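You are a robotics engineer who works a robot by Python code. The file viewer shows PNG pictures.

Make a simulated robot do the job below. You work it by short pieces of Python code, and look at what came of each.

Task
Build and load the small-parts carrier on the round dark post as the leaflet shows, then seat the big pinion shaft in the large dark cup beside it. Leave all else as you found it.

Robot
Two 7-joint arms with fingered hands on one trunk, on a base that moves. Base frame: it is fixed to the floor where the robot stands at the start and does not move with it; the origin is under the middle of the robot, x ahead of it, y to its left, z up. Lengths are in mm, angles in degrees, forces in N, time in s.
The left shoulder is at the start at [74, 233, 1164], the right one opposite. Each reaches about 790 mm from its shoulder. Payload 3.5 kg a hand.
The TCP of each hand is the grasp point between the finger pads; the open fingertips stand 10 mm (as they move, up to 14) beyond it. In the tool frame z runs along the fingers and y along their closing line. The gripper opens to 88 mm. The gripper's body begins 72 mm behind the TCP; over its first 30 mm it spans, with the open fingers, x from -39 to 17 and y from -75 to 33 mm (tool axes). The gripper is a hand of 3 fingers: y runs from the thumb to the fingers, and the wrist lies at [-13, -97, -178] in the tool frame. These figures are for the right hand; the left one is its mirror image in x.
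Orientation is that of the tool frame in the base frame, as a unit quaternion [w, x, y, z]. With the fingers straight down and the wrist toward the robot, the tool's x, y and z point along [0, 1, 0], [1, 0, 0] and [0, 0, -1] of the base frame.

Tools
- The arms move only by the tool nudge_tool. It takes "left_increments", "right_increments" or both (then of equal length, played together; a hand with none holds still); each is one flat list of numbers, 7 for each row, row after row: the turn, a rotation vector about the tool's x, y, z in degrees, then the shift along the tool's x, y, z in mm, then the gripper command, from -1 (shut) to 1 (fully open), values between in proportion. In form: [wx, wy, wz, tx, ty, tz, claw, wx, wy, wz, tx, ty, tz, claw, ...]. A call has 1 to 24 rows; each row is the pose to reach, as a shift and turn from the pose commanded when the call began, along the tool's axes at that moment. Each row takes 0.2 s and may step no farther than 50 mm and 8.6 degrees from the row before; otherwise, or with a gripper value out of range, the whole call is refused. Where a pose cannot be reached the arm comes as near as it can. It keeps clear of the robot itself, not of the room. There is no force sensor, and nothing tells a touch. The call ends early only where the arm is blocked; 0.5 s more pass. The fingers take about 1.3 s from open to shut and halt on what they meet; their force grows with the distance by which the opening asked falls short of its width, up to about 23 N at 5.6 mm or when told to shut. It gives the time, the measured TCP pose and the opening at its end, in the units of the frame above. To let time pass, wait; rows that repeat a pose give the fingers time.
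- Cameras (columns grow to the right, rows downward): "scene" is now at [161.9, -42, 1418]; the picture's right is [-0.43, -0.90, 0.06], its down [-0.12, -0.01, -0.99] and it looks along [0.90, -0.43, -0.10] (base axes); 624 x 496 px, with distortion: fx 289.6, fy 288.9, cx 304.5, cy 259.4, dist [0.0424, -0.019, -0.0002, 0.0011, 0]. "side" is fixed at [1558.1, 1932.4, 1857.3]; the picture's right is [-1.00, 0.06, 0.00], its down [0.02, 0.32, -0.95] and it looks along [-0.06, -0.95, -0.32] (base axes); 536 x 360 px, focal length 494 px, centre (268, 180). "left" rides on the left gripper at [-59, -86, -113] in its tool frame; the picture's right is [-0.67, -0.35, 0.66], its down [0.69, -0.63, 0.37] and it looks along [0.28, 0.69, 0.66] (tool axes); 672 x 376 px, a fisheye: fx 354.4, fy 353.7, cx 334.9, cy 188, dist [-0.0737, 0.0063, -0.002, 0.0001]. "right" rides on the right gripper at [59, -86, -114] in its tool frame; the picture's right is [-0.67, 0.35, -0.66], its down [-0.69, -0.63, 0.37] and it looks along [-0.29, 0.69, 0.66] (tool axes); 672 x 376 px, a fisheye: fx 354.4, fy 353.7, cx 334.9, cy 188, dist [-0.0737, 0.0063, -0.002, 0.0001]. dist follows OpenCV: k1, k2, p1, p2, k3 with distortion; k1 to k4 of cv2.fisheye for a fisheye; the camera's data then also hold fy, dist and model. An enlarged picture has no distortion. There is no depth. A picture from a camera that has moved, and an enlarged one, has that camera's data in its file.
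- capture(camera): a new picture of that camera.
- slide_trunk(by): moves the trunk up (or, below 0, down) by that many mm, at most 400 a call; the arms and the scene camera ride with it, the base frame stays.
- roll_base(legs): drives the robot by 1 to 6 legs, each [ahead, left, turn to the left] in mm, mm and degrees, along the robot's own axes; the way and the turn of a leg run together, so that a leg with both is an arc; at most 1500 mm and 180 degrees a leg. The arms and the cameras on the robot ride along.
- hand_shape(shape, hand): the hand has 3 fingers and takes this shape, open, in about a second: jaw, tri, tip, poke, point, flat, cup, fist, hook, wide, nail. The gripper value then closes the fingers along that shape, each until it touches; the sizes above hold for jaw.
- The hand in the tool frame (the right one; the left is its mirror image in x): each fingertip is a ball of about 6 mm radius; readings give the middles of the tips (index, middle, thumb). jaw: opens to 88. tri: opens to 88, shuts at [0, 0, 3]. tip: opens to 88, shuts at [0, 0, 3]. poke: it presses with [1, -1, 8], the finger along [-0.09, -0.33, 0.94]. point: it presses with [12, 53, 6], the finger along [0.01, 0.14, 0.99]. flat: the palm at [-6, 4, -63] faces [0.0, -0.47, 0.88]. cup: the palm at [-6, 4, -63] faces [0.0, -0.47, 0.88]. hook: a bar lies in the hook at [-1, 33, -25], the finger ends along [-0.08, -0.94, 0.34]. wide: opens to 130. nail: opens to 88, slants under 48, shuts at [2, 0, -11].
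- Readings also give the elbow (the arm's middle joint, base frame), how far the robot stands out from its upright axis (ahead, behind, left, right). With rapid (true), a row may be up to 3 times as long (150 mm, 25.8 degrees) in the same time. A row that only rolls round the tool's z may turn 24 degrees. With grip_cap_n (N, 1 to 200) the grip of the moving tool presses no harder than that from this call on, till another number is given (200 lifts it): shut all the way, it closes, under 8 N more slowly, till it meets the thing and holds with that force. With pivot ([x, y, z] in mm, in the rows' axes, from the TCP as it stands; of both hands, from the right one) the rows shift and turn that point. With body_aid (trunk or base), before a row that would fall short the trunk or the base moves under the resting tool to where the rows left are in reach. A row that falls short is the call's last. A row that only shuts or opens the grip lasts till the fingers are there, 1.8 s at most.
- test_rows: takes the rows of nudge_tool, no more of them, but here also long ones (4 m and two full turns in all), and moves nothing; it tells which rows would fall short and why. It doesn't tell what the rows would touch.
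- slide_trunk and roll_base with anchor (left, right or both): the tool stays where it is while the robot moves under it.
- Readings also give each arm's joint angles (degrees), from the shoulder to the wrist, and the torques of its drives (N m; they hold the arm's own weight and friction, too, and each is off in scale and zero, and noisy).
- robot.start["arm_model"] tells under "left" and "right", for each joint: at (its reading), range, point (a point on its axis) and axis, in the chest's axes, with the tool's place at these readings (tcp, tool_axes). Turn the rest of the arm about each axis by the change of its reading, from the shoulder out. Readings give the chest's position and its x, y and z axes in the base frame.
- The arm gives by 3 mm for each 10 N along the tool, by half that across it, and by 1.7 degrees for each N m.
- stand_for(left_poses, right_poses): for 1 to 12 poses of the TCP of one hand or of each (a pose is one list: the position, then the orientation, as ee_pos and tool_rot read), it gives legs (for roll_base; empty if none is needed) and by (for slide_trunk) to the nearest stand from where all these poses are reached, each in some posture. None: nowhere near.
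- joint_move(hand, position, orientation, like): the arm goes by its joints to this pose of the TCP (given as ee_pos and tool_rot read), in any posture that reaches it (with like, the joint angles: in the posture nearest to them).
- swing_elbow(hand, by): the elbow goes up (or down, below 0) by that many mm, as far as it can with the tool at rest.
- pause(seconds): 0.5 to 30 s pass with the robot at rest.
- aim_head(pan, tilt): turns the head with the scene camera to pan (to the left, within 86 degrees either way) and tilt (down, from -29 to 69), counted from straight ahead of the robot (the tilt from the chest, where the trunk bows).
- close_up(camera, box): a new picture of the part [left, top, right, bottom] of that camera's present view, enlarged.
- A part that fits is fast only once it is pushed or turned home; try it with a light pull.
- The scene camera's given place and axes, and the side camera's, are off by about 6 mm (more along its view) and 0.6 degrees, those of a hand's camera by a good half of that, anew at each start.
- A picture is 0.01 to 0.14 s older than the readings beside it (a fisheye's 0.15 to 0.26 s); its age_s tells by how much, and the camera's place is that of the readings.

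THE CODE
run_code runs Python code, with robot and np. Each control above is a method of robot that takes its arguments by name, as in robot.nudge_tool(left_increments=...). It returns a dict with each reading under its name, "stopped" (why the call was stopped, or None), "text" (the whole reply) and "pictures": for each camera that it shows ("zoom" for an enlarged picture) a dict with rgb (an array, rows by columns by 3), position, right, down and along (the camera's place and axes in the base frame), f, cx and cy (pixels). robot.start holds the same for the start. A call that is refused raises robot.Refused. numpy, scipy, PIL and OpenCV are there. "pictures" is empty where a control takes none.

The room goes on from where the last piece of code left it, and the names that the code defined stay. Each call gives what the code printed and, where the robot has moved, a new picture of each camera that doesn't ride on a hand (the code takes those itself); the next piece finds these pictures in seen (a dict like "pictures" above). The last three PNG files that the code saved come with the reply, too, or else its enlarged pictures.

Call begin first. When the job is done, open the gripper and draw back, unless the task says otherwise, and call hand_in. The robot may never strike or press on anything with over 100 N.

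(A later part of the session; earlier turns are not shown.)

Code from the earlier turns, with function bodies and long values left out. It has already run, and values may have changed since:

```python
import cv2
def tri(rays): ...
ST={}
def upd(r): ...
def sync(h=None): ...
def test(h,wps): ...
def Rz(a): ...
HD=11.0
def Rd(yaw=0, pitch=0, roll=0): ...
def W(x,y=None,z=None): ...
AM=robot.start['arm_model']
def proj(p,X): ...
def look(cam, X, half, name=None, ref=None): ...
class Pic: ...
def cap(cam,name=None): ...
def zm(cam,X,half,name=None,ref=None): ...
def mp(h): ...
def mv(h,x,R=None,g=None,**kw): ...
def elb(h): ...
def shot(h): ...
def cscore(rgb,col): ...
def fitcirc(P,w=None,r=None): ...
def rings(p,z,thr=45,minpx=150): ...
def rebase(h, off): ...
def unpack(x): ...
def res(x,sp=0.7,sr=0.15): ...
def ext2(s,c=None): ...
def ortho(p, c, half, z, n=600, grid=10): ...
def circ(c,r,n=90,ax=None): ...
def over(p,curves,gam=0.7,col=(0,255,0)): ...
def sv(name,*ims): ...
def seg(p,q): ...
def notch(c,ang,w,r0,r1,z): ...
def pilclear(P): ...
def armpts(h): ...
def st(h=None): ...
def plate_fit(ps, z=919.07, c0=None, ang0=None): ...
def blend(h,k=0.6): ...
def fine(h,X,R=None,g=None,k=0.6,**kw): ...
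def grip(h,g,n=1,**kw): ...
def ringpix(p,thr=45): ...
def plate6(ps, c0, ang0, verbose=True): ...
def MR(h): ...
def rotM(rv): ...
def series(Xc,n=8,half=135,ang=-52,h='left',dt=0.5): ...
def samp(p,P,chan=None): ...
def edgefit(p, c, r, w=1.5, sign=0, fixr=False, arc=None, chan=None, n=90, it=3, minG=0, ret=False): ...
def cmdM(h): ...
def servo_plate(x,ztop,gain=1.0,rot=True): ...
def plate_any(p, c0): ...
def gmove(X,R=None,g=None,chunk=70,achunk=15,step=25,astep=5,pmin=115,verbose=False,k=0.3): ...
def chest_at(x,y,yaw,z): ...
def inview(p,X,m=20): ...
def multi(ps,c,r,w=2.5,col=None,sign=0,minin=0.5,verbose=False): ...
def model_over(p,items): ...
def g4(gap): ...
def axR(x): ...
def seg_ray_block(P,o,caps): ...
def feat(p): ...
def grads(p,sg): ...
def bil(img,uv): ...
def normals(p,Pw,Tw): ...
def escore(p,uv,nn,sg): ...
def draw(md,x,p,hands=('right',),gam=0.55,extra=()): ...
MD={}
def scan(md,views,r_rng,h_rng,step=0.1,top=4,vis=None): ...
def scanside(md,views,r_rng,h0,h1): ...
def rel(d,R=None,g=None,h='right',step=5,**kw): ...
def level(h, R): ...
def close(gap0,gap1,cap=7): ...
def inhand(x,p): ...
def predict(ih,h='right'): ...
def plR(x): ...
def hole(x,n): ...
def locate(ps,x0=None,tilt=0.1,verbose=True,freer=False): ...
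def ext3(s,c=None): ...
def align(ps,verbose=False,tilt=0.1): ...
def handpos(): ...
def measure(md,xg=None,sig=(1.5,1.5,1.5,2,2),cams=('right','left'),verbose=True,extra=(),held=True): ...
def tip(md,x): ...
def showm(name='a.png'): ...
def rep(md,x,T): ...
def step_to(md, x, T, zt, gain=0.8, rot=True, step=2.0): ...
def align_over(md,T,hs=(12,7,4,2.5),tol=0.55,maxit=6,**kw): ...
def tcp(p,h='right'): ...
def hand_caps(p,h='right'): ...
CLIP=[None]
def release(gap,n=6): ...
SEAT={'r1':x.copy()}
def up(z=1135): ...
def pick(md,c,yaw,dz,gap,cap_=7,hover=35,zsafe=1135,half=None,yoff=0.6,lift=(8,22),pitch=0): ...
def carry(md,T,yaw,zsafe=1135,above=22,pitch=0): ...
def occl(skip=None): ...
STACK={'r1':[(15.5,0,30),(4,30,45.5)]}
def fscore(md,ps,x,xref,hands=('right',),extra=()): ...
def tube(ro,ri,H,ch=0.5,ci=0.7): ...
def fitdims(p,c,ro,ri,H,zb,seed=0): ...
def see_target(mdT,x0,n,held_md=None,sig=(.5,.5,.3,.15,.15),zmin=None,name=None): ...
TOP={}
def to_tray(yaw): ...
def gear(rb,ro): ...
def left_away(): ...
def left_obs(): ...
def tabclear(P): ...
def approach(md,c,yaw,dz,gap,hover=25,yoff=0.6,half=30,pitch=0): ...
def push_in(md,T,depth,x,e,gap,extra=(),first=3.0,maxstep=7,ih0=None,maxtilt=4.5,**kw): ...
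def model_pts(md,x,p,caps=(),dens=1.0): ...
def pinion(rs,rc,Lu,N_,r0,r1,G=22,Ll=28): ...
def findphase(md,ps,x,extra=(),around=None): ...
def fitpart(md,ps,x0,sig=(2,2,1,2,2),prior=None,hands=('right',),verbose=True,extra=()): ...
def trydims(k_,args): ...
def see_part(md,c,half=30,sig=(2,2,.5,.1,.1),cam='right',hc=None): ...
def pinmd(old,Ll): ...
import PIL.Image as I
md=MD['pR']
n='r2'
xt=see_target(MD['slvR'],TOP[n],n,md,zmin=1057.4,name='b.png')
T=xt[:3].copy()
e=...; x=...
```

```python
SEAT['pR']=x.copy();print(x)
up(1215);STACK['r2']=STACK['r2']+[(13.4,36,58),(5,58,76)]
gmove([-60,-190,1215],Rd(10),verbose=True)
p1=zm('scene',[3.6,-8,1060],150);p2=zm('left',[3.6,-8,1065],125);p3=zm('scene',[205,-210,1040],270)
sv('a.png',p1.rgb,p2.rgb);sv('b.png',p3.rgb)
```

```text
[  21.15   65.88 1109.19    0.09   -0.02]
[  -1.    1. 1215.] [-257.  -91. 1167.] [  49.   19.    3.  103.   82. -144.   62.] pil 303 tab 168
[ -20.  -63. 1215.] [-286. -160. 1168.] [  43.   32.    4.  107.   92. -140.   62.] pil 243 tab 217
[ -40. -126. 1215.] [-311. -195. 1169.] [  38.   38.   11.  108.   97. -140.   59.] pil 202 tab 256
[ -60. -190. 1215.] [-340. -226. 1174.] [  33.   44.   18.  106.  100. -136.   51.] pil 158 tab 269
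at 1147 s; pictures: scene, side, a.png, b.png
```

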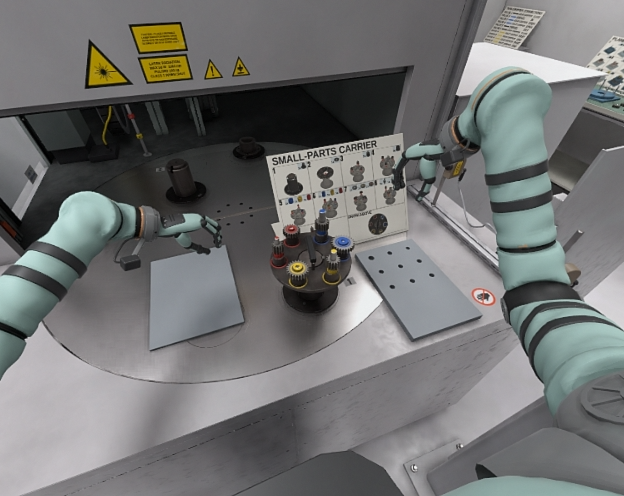

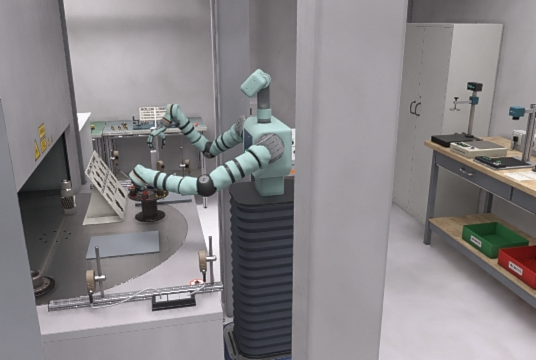

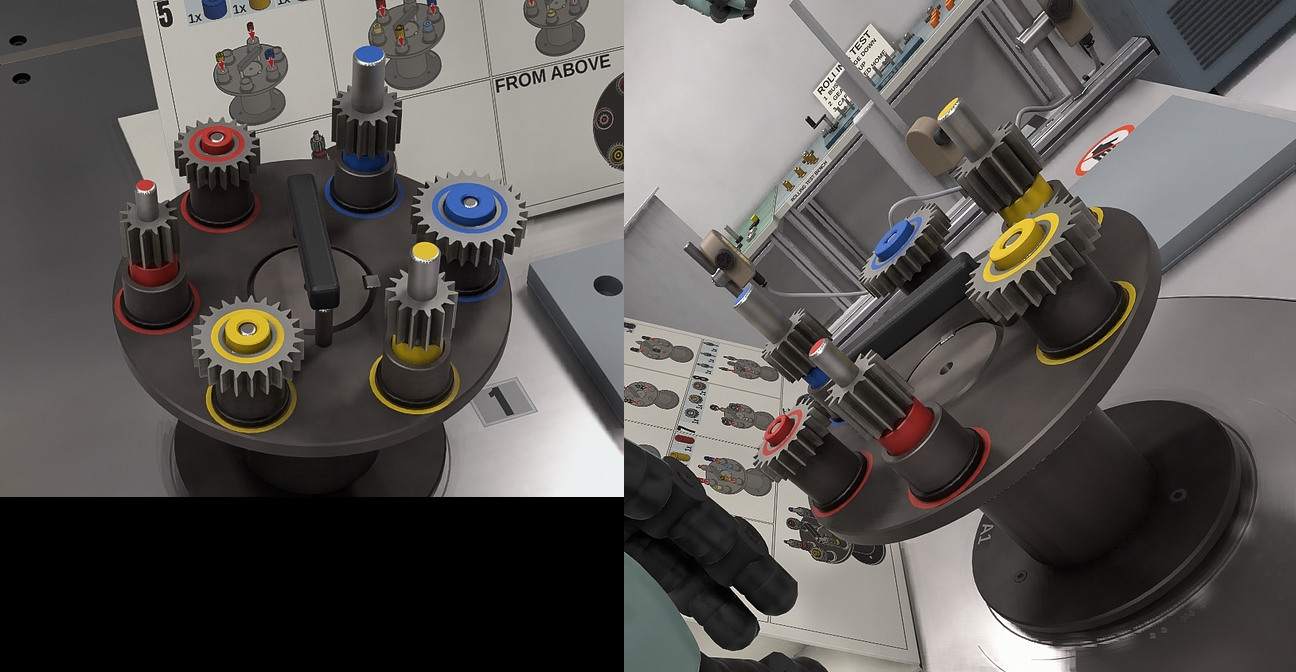

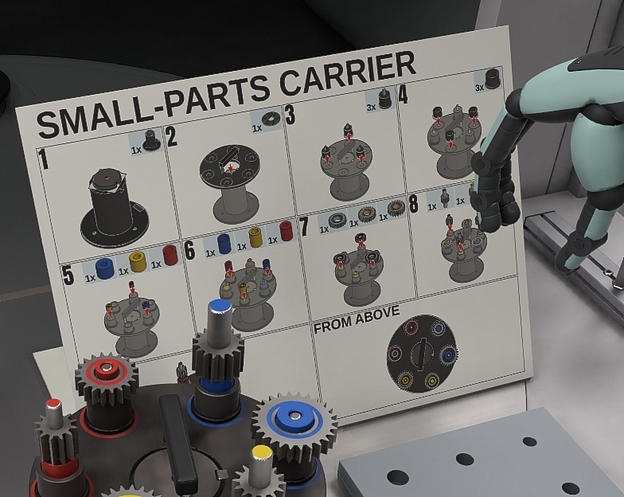

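```python
p1=zm('side',[400,-170,980],260);p2=zm('side',[450,610,930],260)
sv('a.png',p1.rgb,p2.rgb)
upd(robot.aim_head(pan=12,tilt=30))
s=cap('scene');sv('b.png',np.array(I.fromarray(s.rgb).resize((1248,992),I.BICUBIC)))
```

```text
at 1149 s; pictures: scene, side, a.png, b.png
```

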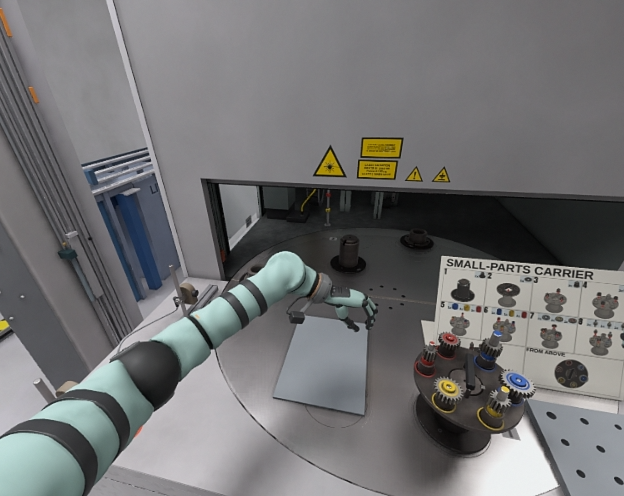

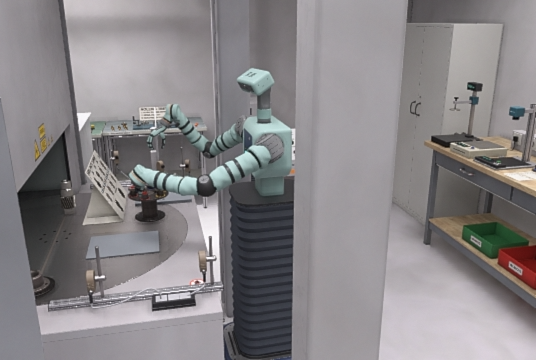

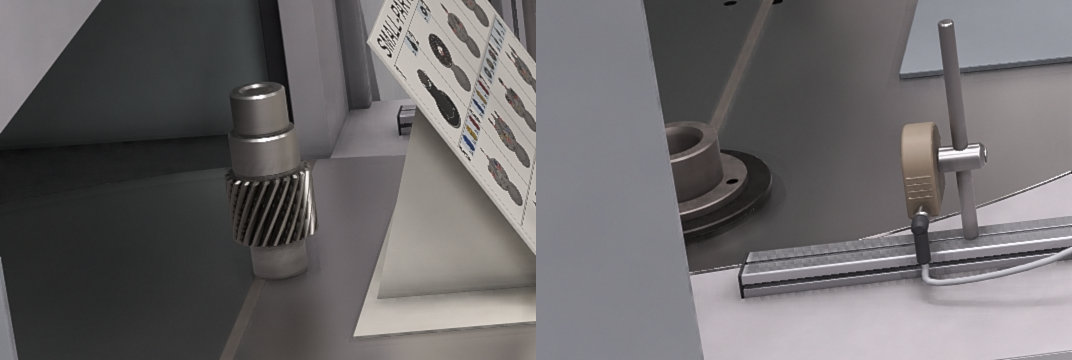

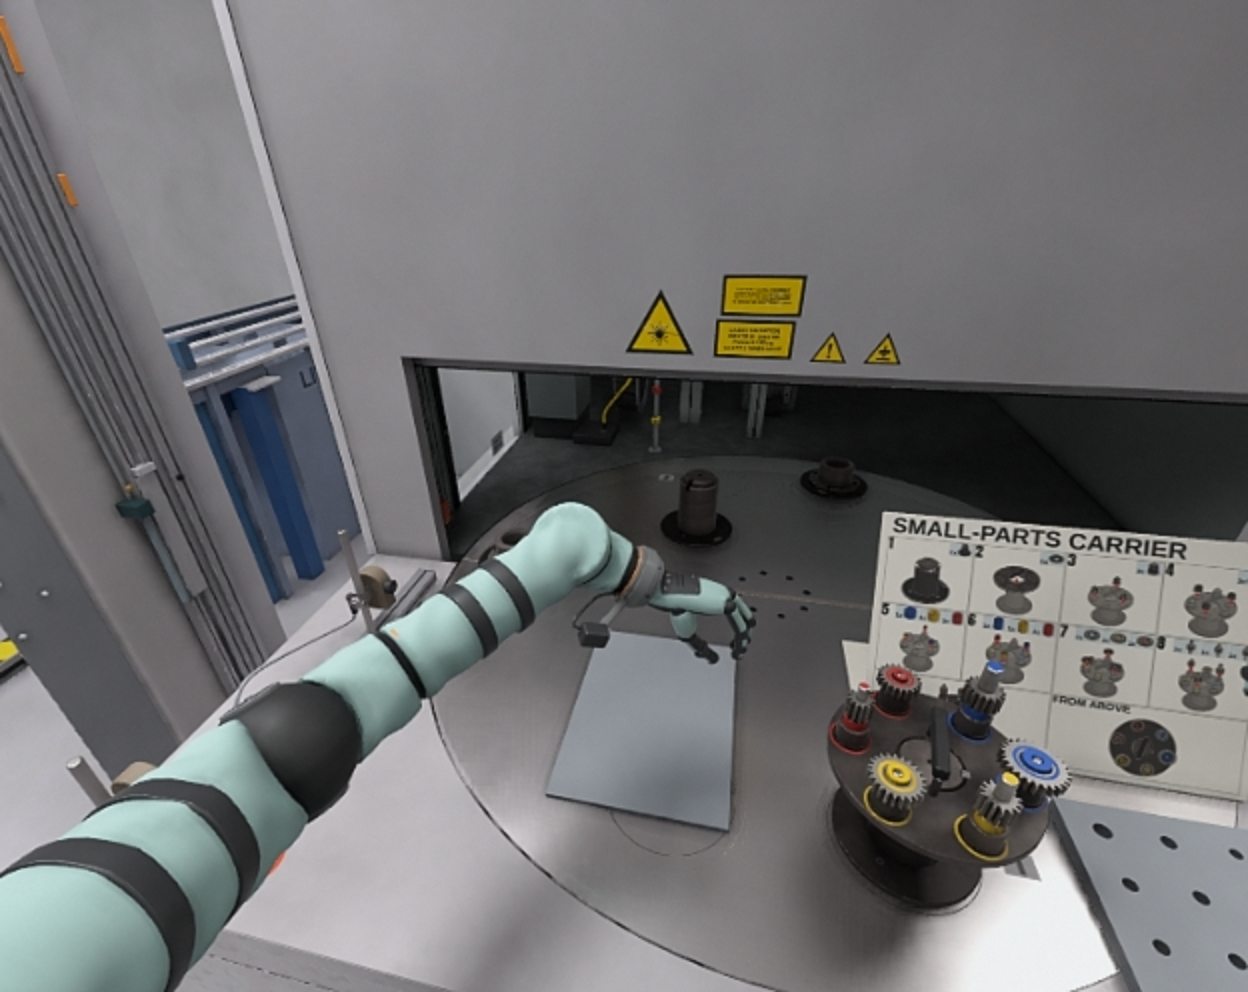

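```python
for h in ['left','right']:
    P=armpts(h);print(h,P.round(0));print(np.linalg.norm(np.diff(P,axis=0),axis=1).round(0));print(AM[h]['range'])
print({k:v for k,v in ST.items() if k not in('text','pictures')})
for X,R in [([200,220,1130],Rd(-50,30)),([260,220,1130],Rd(-45,40)),([300,200,1130],Rd(-40,50))]:
    print(X,test('left',[(W(X),R)]))
```

```text
left [[-515.  384. 1327.]
 [-498.  449. 1337.]
 [-419.  471. 1298.]
 [-224.  501. 1219.]
 [-134.  468. 1214.]
 [  26.  361. 1239.]
 [  34.  314. 1211.]]
[ 67.  90. 213.  96. 194.  55.]
[[-66.0, 170.0], [-23.0, 147.0], [-147.0, 147.0], [2.0, 144.0], [-164.0, 164.0], [-164.0, 164.0], [-172.0, 172.0]]
right [[-516.   38. 1327.]
 [-506.  -28. 1330.]
 [-462.  -87. 1277.]
 [-340. -227. 1173.]
 [-269. -236. 1236.]
 [-157. -217. 1393.]
 [-124. -211. 1350.]]
[ 67.  90. 213.  96. 194.  55.]
[[-66.0, 170.0], [-23.0, 147.0], [-147.0, 147.0], [2.0, 144.0], [-164.0, 164.0], [-164.0, 164.0], [-172.0, 172.0]]
{'stopped': None, 't': 1148.5, 'left_ee_pos': [2009.7, -182.2, 1107.1], 'left_tool_rot': [0.188, 0.965, 0.18, 0.034], 'left_finger_gap': 12.9, 'left_shape': 'jaw', 'left_fingertips': [[-5.0, 12.1, 3.3], [8.7, 13.1, 3.1], [0.3, -14.3, 3.6]], 'left_joint angles': [61.1, 23.8, -40.0, 58.7, 119.1, -68.7, -38.1], 'left_joint torques': [13.87, 3.55, 4.17, 3.51, 0.36, 0.37, 0.09], 'left_elbow': [1693.2, 58.6, 1221.4], 'right_ee_pos': [1983.2, -586.9, 1213.5], 'right_tool_rot': [0.0, 0.565, 0.825, 0.002], 'right_finger_gap': 37.5, 'right_shape': 'tri', 'right_fingertips': [[6.9, 25.6, 3.0], [-7.0, 25.3, 2.3], [0.1, -24.7, 1.3]], 'right_joint angles': [32.9, 43.9, 17.8, 105.4, 100.1, -136.1, 51.1], 'right_joint torques': [11.56, 9.15, 4.25, 3.38, -0.01, 0.34, 0.03], 'right_elbow': [1717.8, -677.2, 1173.5], 'trunk travel left (down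, up)': [-401.0, 54.0], 'robot x, y, heading': [1447.1, -286.1, 11.0], 'stands out': [613.0, 256.0, 367.0, 506.0], 'chest position': [1424.1, -288.7, 1326.7], 'chest axes': [[0.9821, 0.1882, -0.0113], [-0.1882, 0.9821, 0.001], [0.0113, 0.0011, 0.9999]], 'head pan, tilt': [11.9, 30.0], "right joints allow a turn about the tool's z of": [80.0, -80.0], "left joints allow a turn about the tool's z of": [40.0, -170.0], 'right hand out of reach, approached as far as the arm can': 'row 1', 'taken': ''}
[200, 220, 1130] left hand would fall short: row 1 (row 1: the arm is stretched; short by 39.0 mm and 8.0 degrees; the last pose is in reach with the trunk moved by -100.0 mm; with body_aid the robot looks for a place from which the rows are in reach)
left fingertips at the last pose, as now bent (base frame): [[2166.0, -147.0, 1137.0], [2176.0, -136.0, 1137.0], [2152.0, -129.0, 1124.0]]
[260, 220, 1130] left hand would fall short: row 1 (row 1: the arm is stretched; short by 114.0 mm and 21.0 degrees; the last pose is in reach with the trunk moved by -200.0 mm; with body_aid the robot looks for a place from which the rows are in reach)
left fingertips at the last pose, as now bent (base frame): [[2225.0, -134.0, 1139.0], [2234.0, -123.0, 1140.0], [2212.0, -119.0, 1122.0]]
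[300, 200, 1130] left hand would fall short: row 1 (row 1: the arm is stretched; short by 156.0 mm and 29.0 degrees; the last pose is in reach with the trunk moved by -300.0 mm; with body_aid the robot looks for a place from which the rows are in reach)
left fingertips at the last pose, as now bent (base frame): [[2268.0, -145.0, 1141.0], [2276.0, -133.0, 1142.0], [2256.0, -133.0, 1121.0]]
at 1149 s; pictures: scene, side
```

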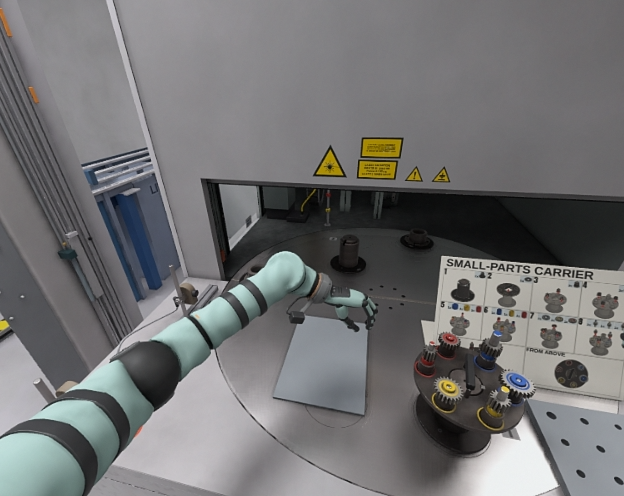

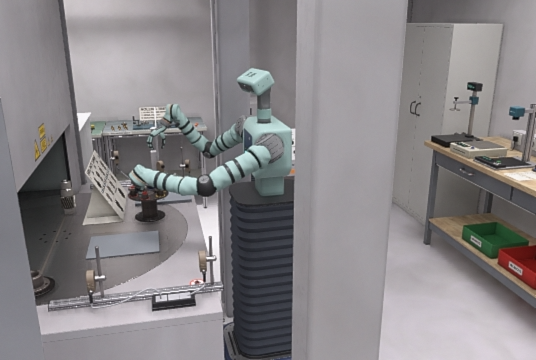

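```python
def camdir(h,R):
    d={'left':[.28,.69,.66],'right':[-.29,.69,.66]}[h];return Rz(-HD)@R@np.array(d)
print(camdir('left',Rd(-75,25)))
X,R=[150,400,1130],Rd(-75,25)
print(test('left',[(W(X),R)]))
blend('left',.5);mv('left',X,R,step=25);st('left');upd(robot.pause(seconds=.5))
b=cap('left');pA=zm('left',[400,-170,990],170,ref=b);sv('a.png',b.rgb,pA.rgb)
```

```text
[ 0.5  -0.8  -0.31]
left hand would fall short: row 1 (row 1: the arm is stretched; short by 85.0 mm and 2.0 degrees; the last pose is in reach with the trunk moved by -200.0 mm; with body_aid the robot looks for a place from which the rows are in reach)
left fingertips at the last pose, as now bent (base frame): [[2078.0, 19.0, 1135.0], [2091.0, 24.0, 1136.0], [2072.0, 42.0, 1124.0]]
left [ 112.5  324.9 1124.7] err [-37.5 -75.1  -5.3] rerr [ 1.1  0.  -2. ] gap 12.9 elb [-196.  457. 1303.] q [ 78.  20. -28.   6. 135. -91. -64.]
at 1151 s; pictures: scene, side, a.png
```

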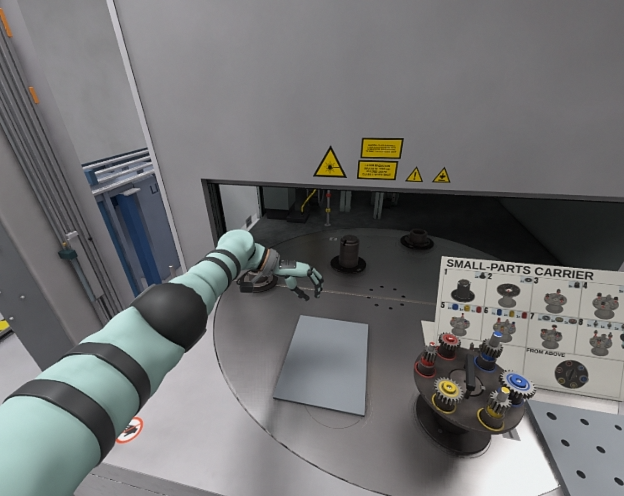

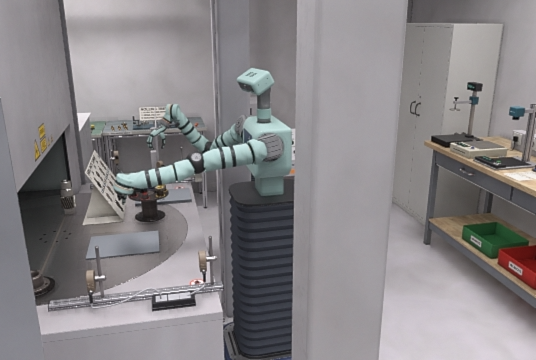

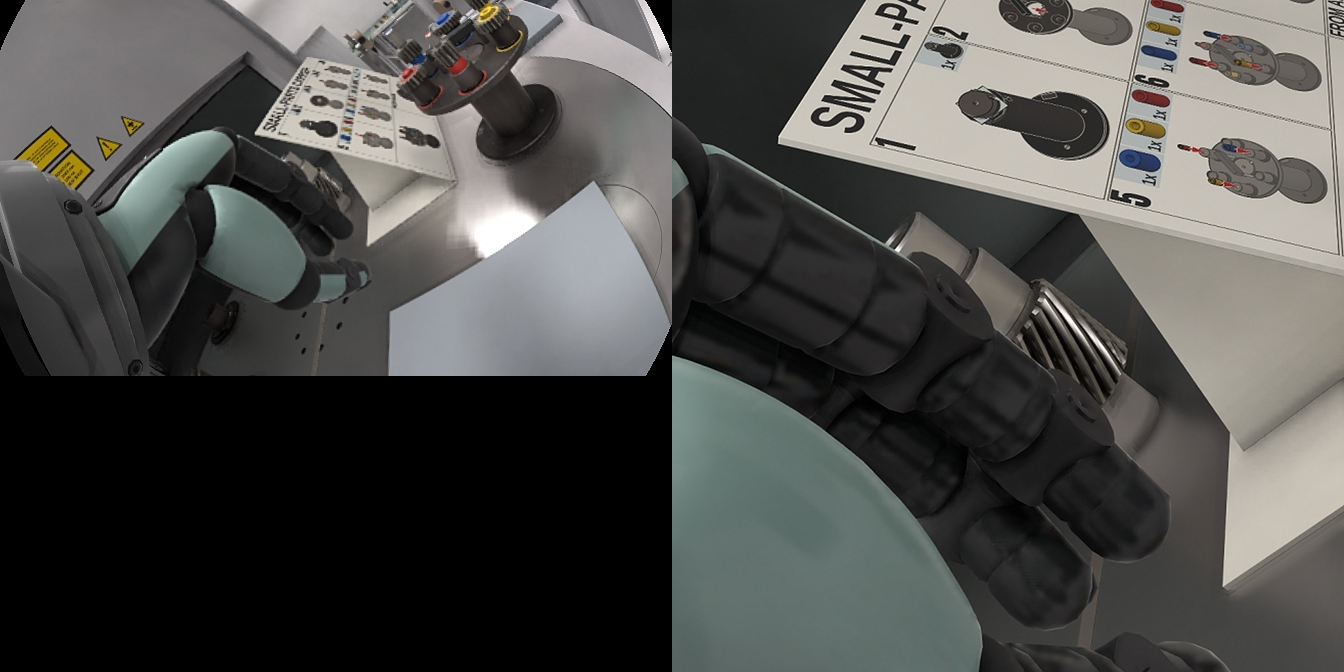

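```python
sync('left')
X,R=[135,400,1140],Rd(-48,32)
t=test('left',[(W(X),R)]);print(t)
if 'every row' in t:
    mv('left',X,R,step=25);st('left');upd(robot.pause(seconds=.5))
    b=cap('left');pA=zm('left',[410,-170,990],130,ref=b);sv('a.png',b.rgb,pA.rgb)
```

```text
every row is in reach
left fingertips at the last pose, as now bent (base frame): [[2065.0, 20.0, 1142.0], [2074.0, 31.0, 1143.0], [2051.0, 37.0, 1129.0]]
left [ 133.3  403.3 1138.8] err [-1.7  3.3 -1.2] rerr [-0.2 -0.1  0.2] gap 12.9 elb [-259.  594. 1220.] q [ 53.  41. -31.  61. 117. -49. -39.]
at 1153 s; pictures: scene, side, a.png
```

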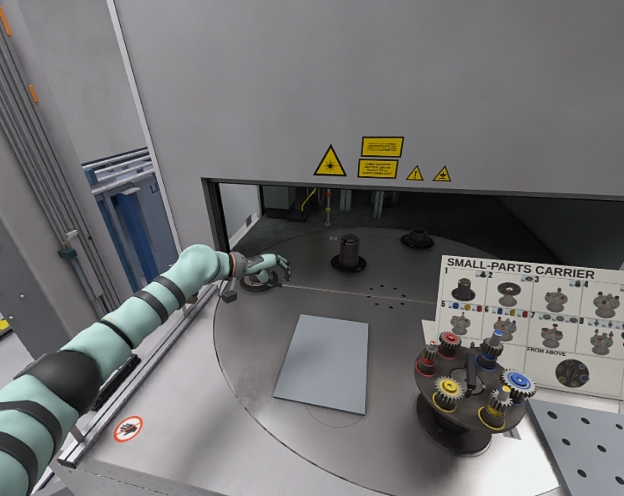

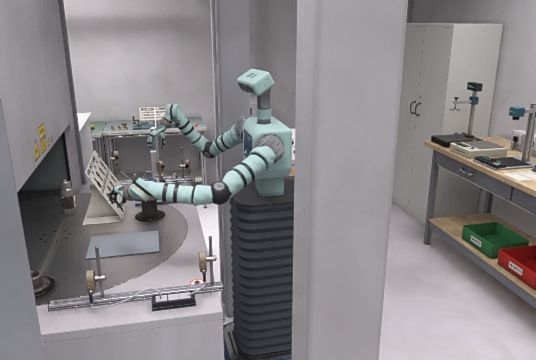

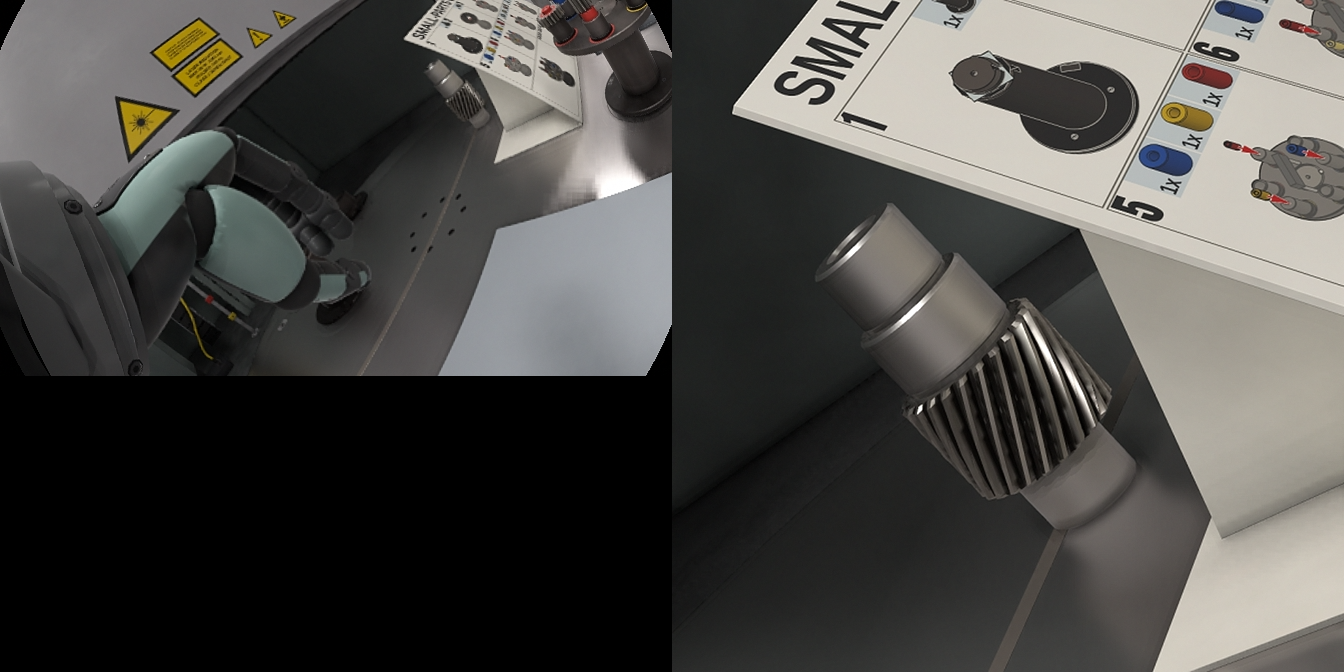

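```python
pS=zm('side',[400,-170,980],260)
top,res=tri([pA.ray(850-672,244),pS.ray(257,90)]);print(top,res)
print(pA.onz(1098-672,498,898), pS.onz(279,268,898))
def upright(p,c,hw,z0,z1,s=0.25,gam=0.6,grid=10):
    o,_=p.ext();d=np.array(c[:2])-o[:2];d/=np.linalg.norm(d);r=np.array([d[1],-d[0],0])
    us=np.arange(-hw,hw,s);zs=np.arange(z1,z0,-s);U,Z=np.meshgrid(us,zs)
    X=np.array([c[0],c[1],0])+U[...,None]*r+Z[...,None]*np.array([0,0,1.])
    uv=p.proj(X.reshape(-1,3)).reshape(*U.shape,2).astype(np.float32)
    im=cv2.remap(np.ascontiguousarray(p.rgb),uv[...,0],uv[...,1],cv2.INTER_CUBIC);im=(255*(im/255.)**gam).astype(np.uint8)
    for g in np.arange(np.ceil(z0/grid)*grid,z1,grid):
        i=int((z1-g)/s);im[i:i+1,::5]=(0,255,0);cv2.putText(im,'%d'%g,(2,i-2),0,0.35,(255,255,0),1)
    for g in np.arange(-(hw//grid)*grid,hw,grid):
        j=int((g+hw)/s);im[::5,j:j+1]=(0,255,0);cv2.putText(im,'%d'%g,(j+1,10),0,0.35,(255,255,0),1)
    return im
sv('a.png',upright(pA,top,70,870,1100),upright(pS,top,70,870,1100))
```

```text
[ 395.89 -157.51 1072.72] [3.686996434457699, 3.6869964344574564]
Traceback (most recent call last):
  File "code130", line 3, in <module>
    print(pA.onz(1098-672,498,898), pS.onz(279,268,898))
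          ~~~~~~^^^^^^^^^^^^^^^^^^
TypeError: Pic.onz() takes 3 positional arguments but 4 were given
at 1153 s; pictures: 3097_zoom.png
```

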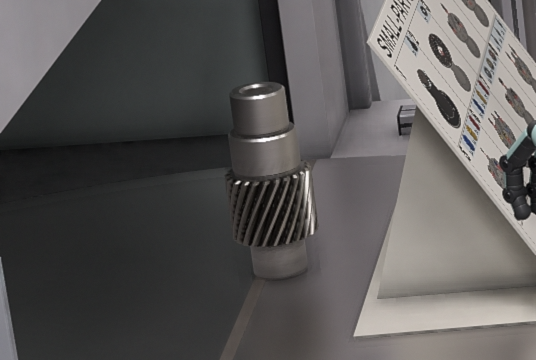

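```python
print(pA.onz((1098-672,498),898), pS.onz((279,268),898))
def upright(p,c,hw,z0,z1,s=0.25,gam=0.6,grid=10):
    o,_=p.ext();d=np.array(c[:2])-o[:2];d/=np.linalg.norm(d);r=np.array([d[1],-d[0],0])
    us=np.arange(-hw,hw,s);zs=np.arange(z1,z0,-s);U,Z=np.meshgrid(us,zs)
    X=np.array([c[0],c[1],0])+U[...,None]*r+Z[...,None]*np.array([0,0,1.])
    uv=p.proj(X.reshape(-1,3)).reshape(*U.shape,2).astype(np.float32)
    im=cv2.remap(np.ascontiguousarray(p.rgb),uv[...,0],uv[...,1],cv2.INTER_CUBIC);im=(255*(im/255.)**gam).astype(np.uint8)
    if grid:
      for g in np.arange(np.ceil(z0/grid)*grid,z1,grid):
        i=int((z1-g)/s);im[i:i+1,::5]=(0,255,0);cv2.putText(im,'%d'%g,(2,i-2),0,0.35,(255,255,0),1)
      for g in np.arange(-(hw//grid)*grid,hw,grid):
        j=int((g+hw)/s);im[::5,j:j+1]=(0,255,0);cv2.putText(im,'%d'%g,(j+1,10),0,0.35,(255,255,0),1)
    return im
sv('a.png',upright(pA,top,70,870,1100),upright(pS,top,70,870,1100))
```

```text
[ 405.14 -177.2   898.  ] [ 399.5  -161.22  898.  ]
at 1153 s; pictures: a.png
```

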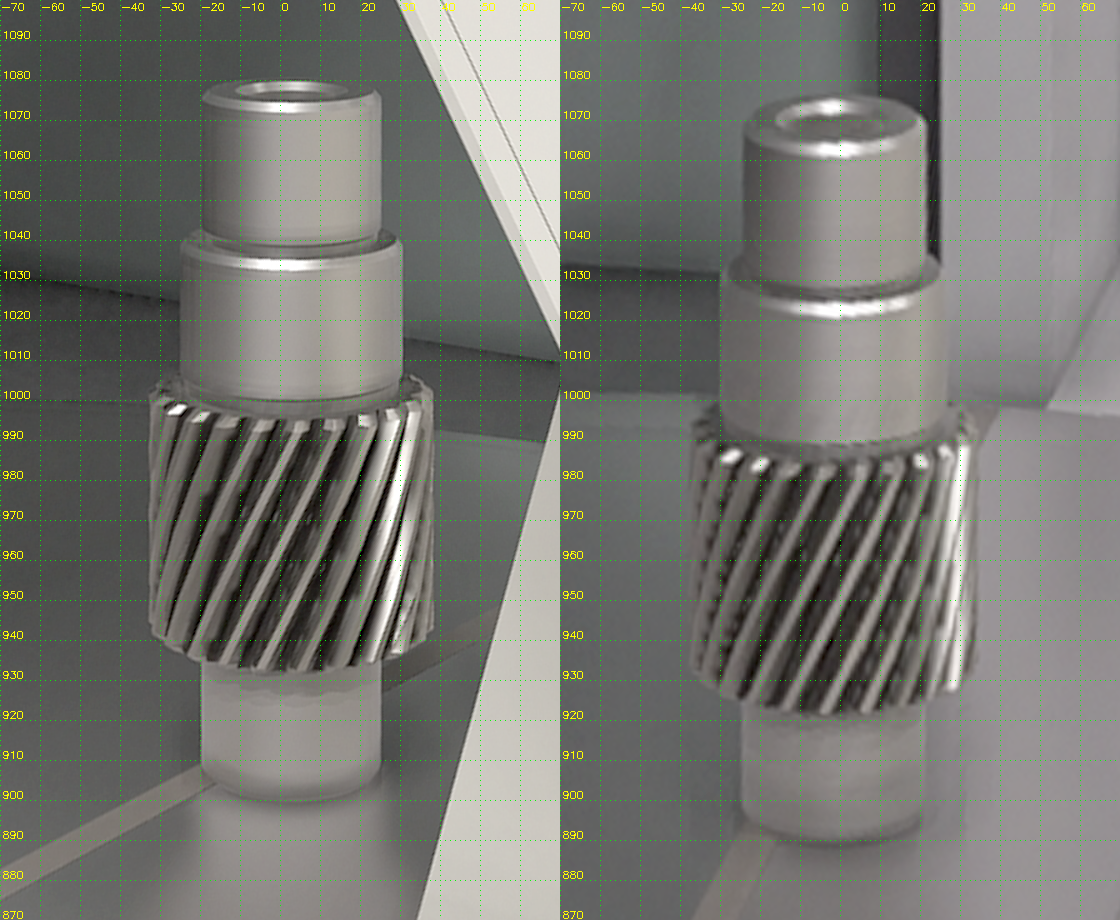

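```python
pA1=pA
X,R=[175,430,1150],Rd(0,28)
t=test('left',[(W(X),R)]);print(t,camdir('left',R))
if 'every row' in t:
    mv('left',X,R,step=25);st('left');upd(robot.pause(seconds=.5))
    b=cap('left');pC=zm('left',[450,610,925],120,ref=b);sv('a.png',b.rgb,pC.rgb)
    pC2=zm('scene',[450,610,925],150);sv('b.png',pC2.rgb)
```

```text
every row is in reach
left fingertips at the last pose, as now bent (base frame): [[2105.0, 66.0, 1151.0], [2103.0, 80.0, 1152.0], [2082.0, 66.0, 1139.0]] [ 0.92  0.28 -0.26]
left [ 172.5  431.8 1148.8] err [-2.5  1.8 -1.2] rerr [-0.3 -0.   0.4] gap 12.9 elb [-252.  576. 1213.] q [ 54.  37. -35.  74.  34. -58.  59.]
at 1155 s; pictures: scene, side, a.png, b.png
```

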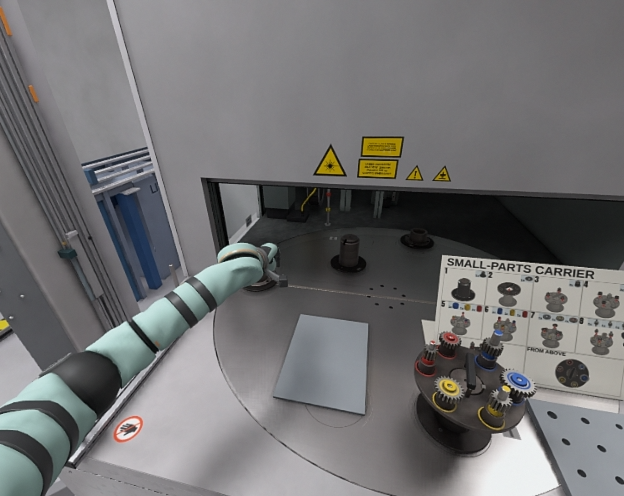

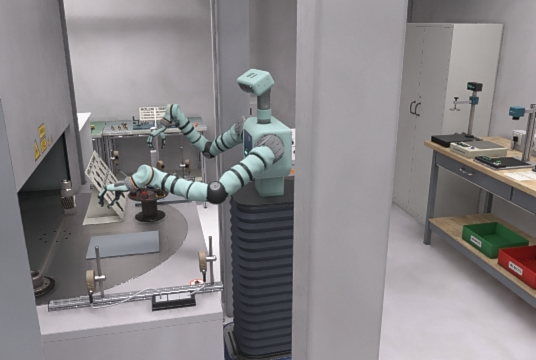

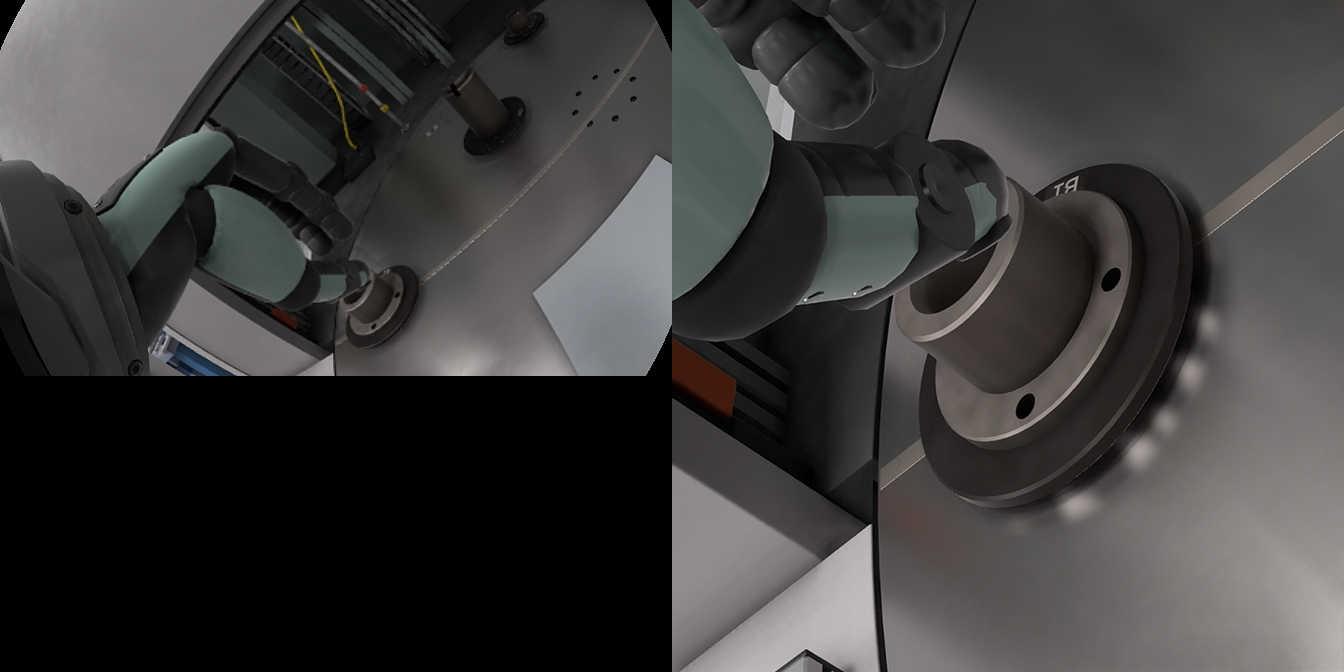

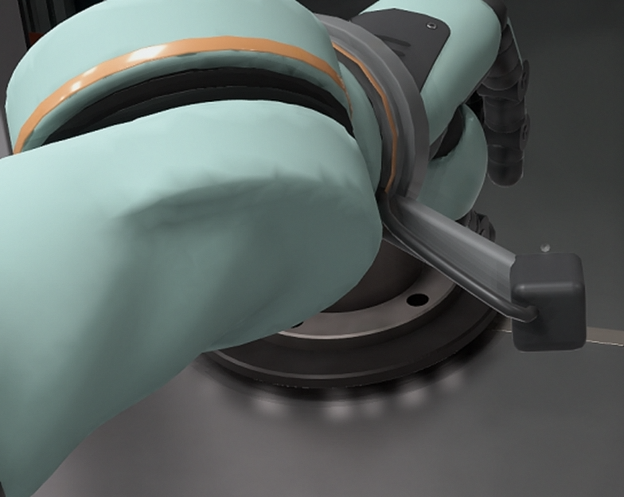

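```python
X,R=[170,560,1170],Rd(15,18)
t=test('left',[(W(X),R)]);print(t,camdir('left',R))
if 'every row' in t:
    mv('left',X,R,step=25);st('left');upd(robot.pause(seconds=.5))
    b=cap('left');pC=zm('left',[450,610,925],110,ref=b);sv('a.png',b.rgb,pC.rgb);bL=b
    pC2=zm('scene',[450,610,925],150);sv('b.png',pC2.rgb)
```

```text
every row is in reach
left fingertips at the last pose, as now bent (base frame): [[2076.0, 196.0, 1169.0], [2070.0, 209.0, 1169.0], [2051.0, 189.0, 1161.0]] [ 0.76  0.49 -0.41]
left [ 168.   560.9 1168.5] err [-2.   0.9 -1.5] rerr [-0.5  0.3 -0.1] gap 12.9 elb [-253.  606. 1252.] q [ 57.  44. -30.  65.  48. -70.  58.]
at 1157 s; pictures: scene, side, a.png, b.png
```

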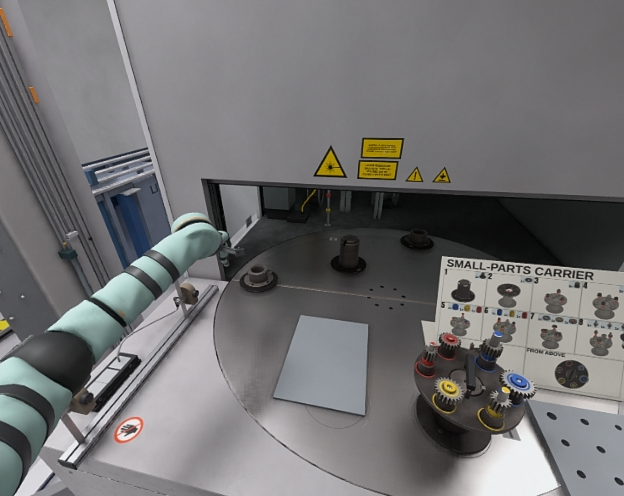

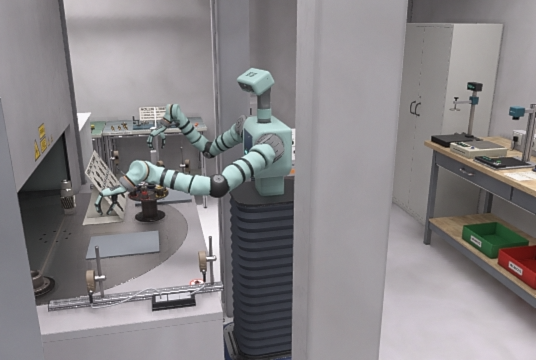

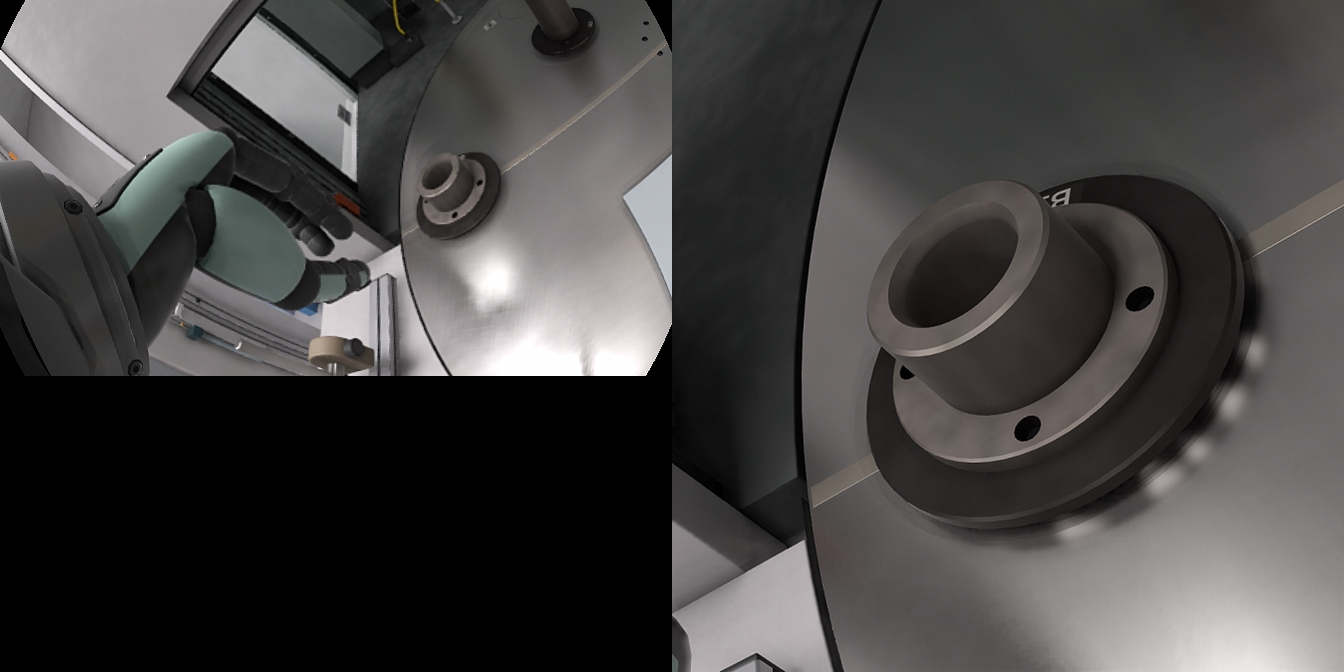

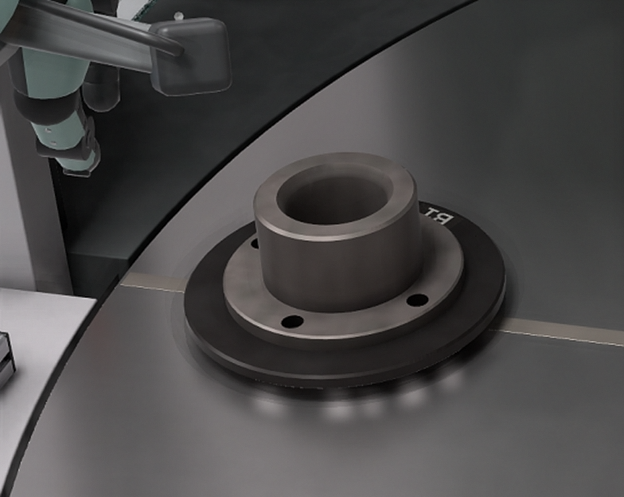

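```python
ct,res=tri([pC.ray(958-672,262),pC2.ray(335,194)]);print(ct,res)
pS2=zm('side',[450,610,930],200)
sv('a.png',upright(pC,ct,85,860,1000),upright(pC2,ct,85,860,1000))
sv('b.png',ortho(pC,ct,45,ct[2]),ortho(pC2,ct,45,ct[2]))
```

```text
[437.35 589.56 965.92] [0.2761426776385314, 0.27614267763829714]
at 1157 s; pictures: a.png, b.png
```

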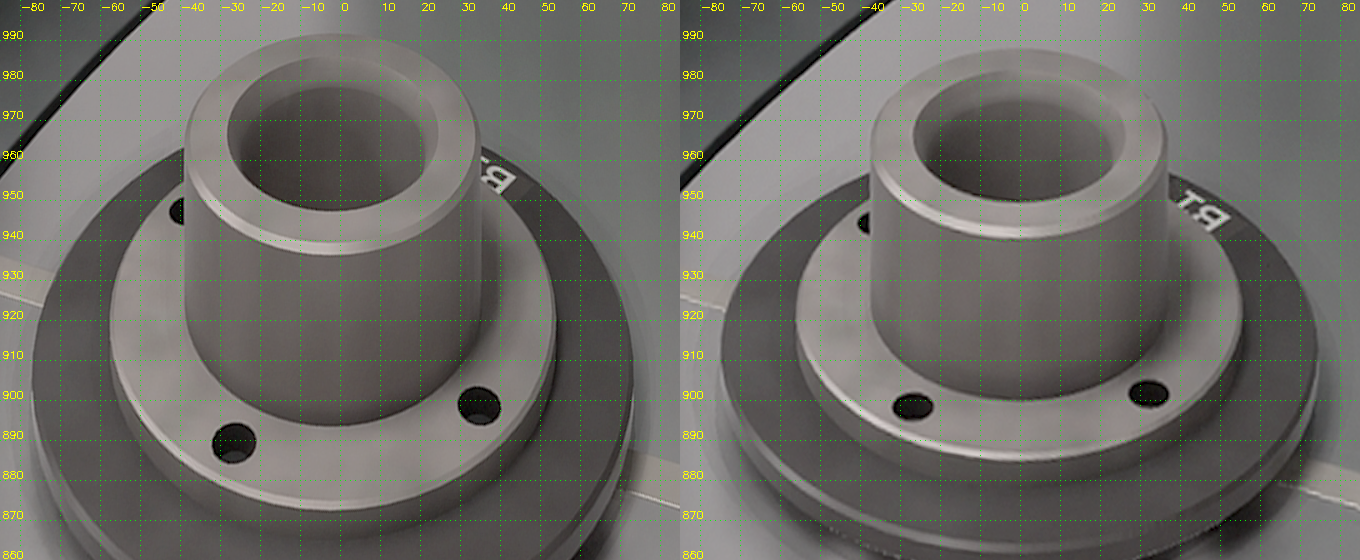

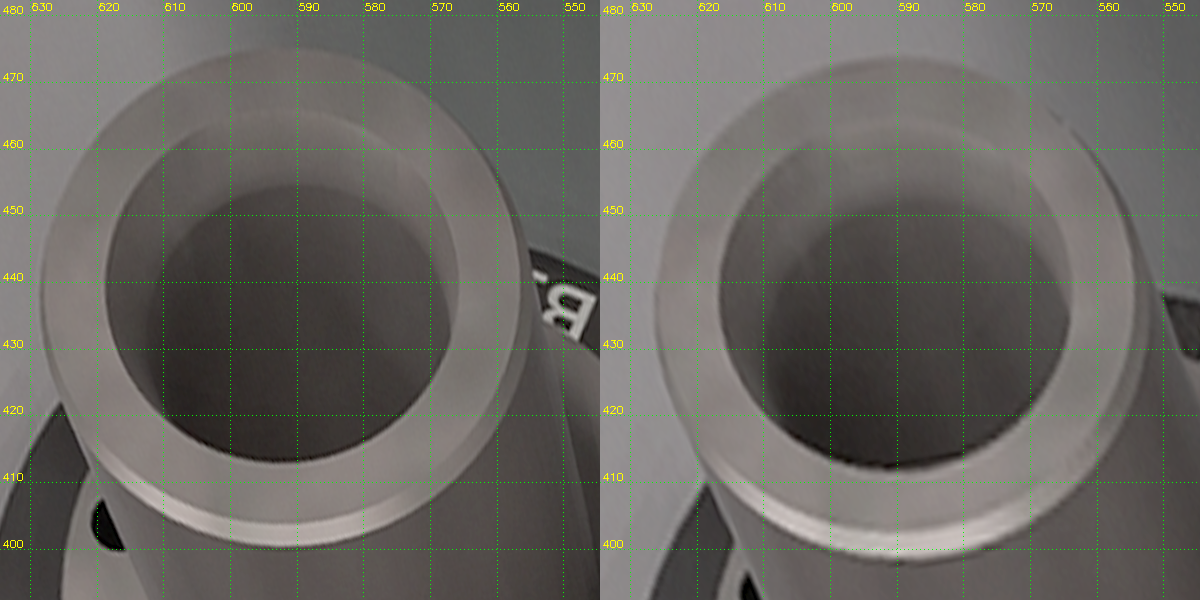

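```python
s=cap('scene')
g=np.array([390,750,1310.])
z1=zm('scene',g,150,ref=s);z2=zm('left',g,90,ref=cap('left'));z3=zm('side',g,300)
sv('a.png',z1.rgb,z2.rgb);sv('b.png',z3.rgb)
print(tri([s.ray(202,179),bL.ray(167,96)]))
```

```text
(array([ 419.91,  735.99, 1303.99]), [1.1170824060478426, 1.1170824060474724])
at 1157 s; pictures: a.png, b.png
```

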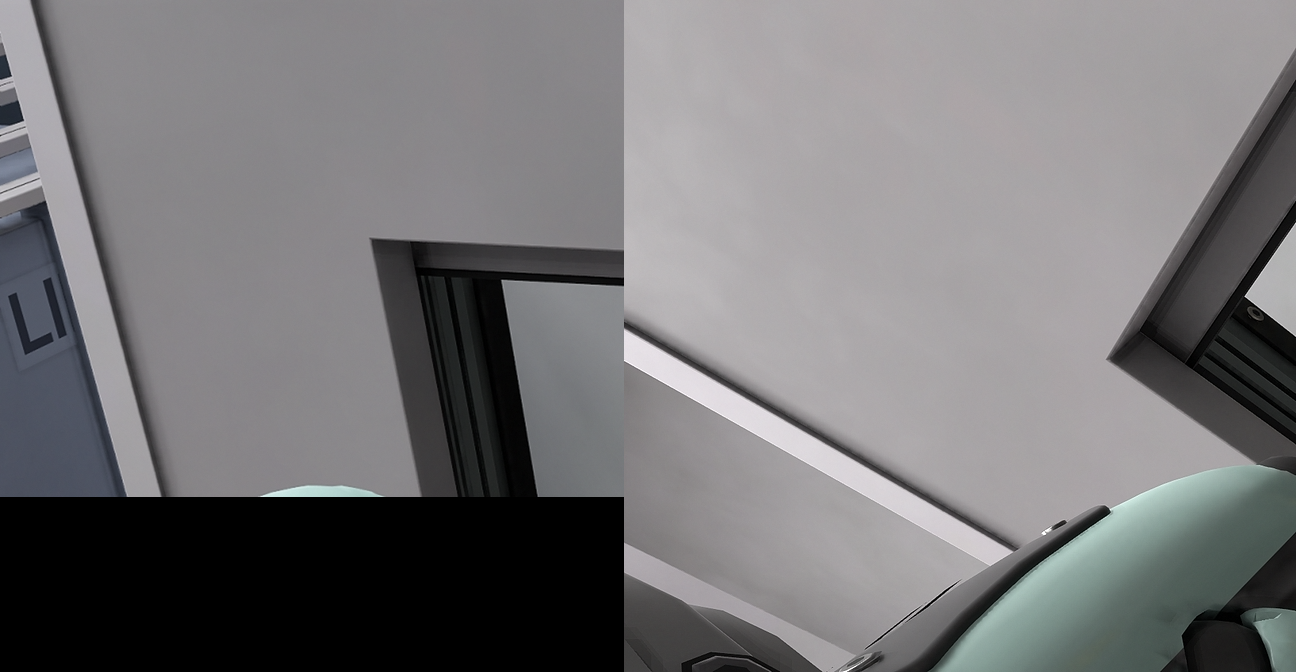

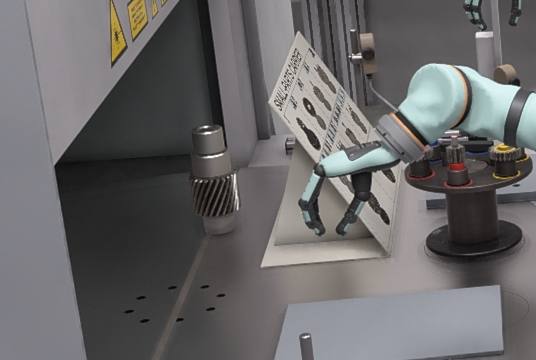

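```python
c1=tri([z1.ray(371,239),z2.ray(1107-624,360)]);c2=tri([z1.ray(417,275),z2.ray(1196-624,367)]);print(c1,c2)
for uv in [(202,179),(420,187),(620,198)]: print(s.onz(uv,c1[0][2]))
# leaflet
print('top-left',tri([s.ray(443,256),pA1.ray(734-672,106),z3.ray(270,103)]))
print('foot rear-left',tri([s.ray(421,321),z3.ray(262,266)]),s.onz((421,321),902),z3.onz((262,266),902))
print('foot front-left',z3.onz((391,256),902))
upd(robot.aim_head(pan=-25,tilt=25));s2=cap('scene');sv('a.png',np.array(I.fromarray(s2.rgb).resize((1248,992),I.BICUBIC)))
```

```text
(array([ 423.39,  741.48, 1304.71]), [0.9198963259642561, 0.9198963259642619]) (array([ 464.77,  745.56, 1276.71]), [0.37015504885756495, 0.3701550488577058])
[ 419.15  734.3  1304.71]
[ 426.44   69.94 1304.71]
[ 391.22 -380.19 1304.71]
top-left (array([ 281.09,    9.94, 1162.72]), [5.594202016580755, 3.170042692563307, 8.44838767345721])
foot rear-left (array([321.42,   9.72, 899.41]), [4.474404404698569, 4.474404404698685]) [325.06   8.39 902.  ] [316.78  25.54 902.  ]
foot front-left [127.43  34.81 902.  ]
at 1159 s; pictures: scene, side, a.png
```

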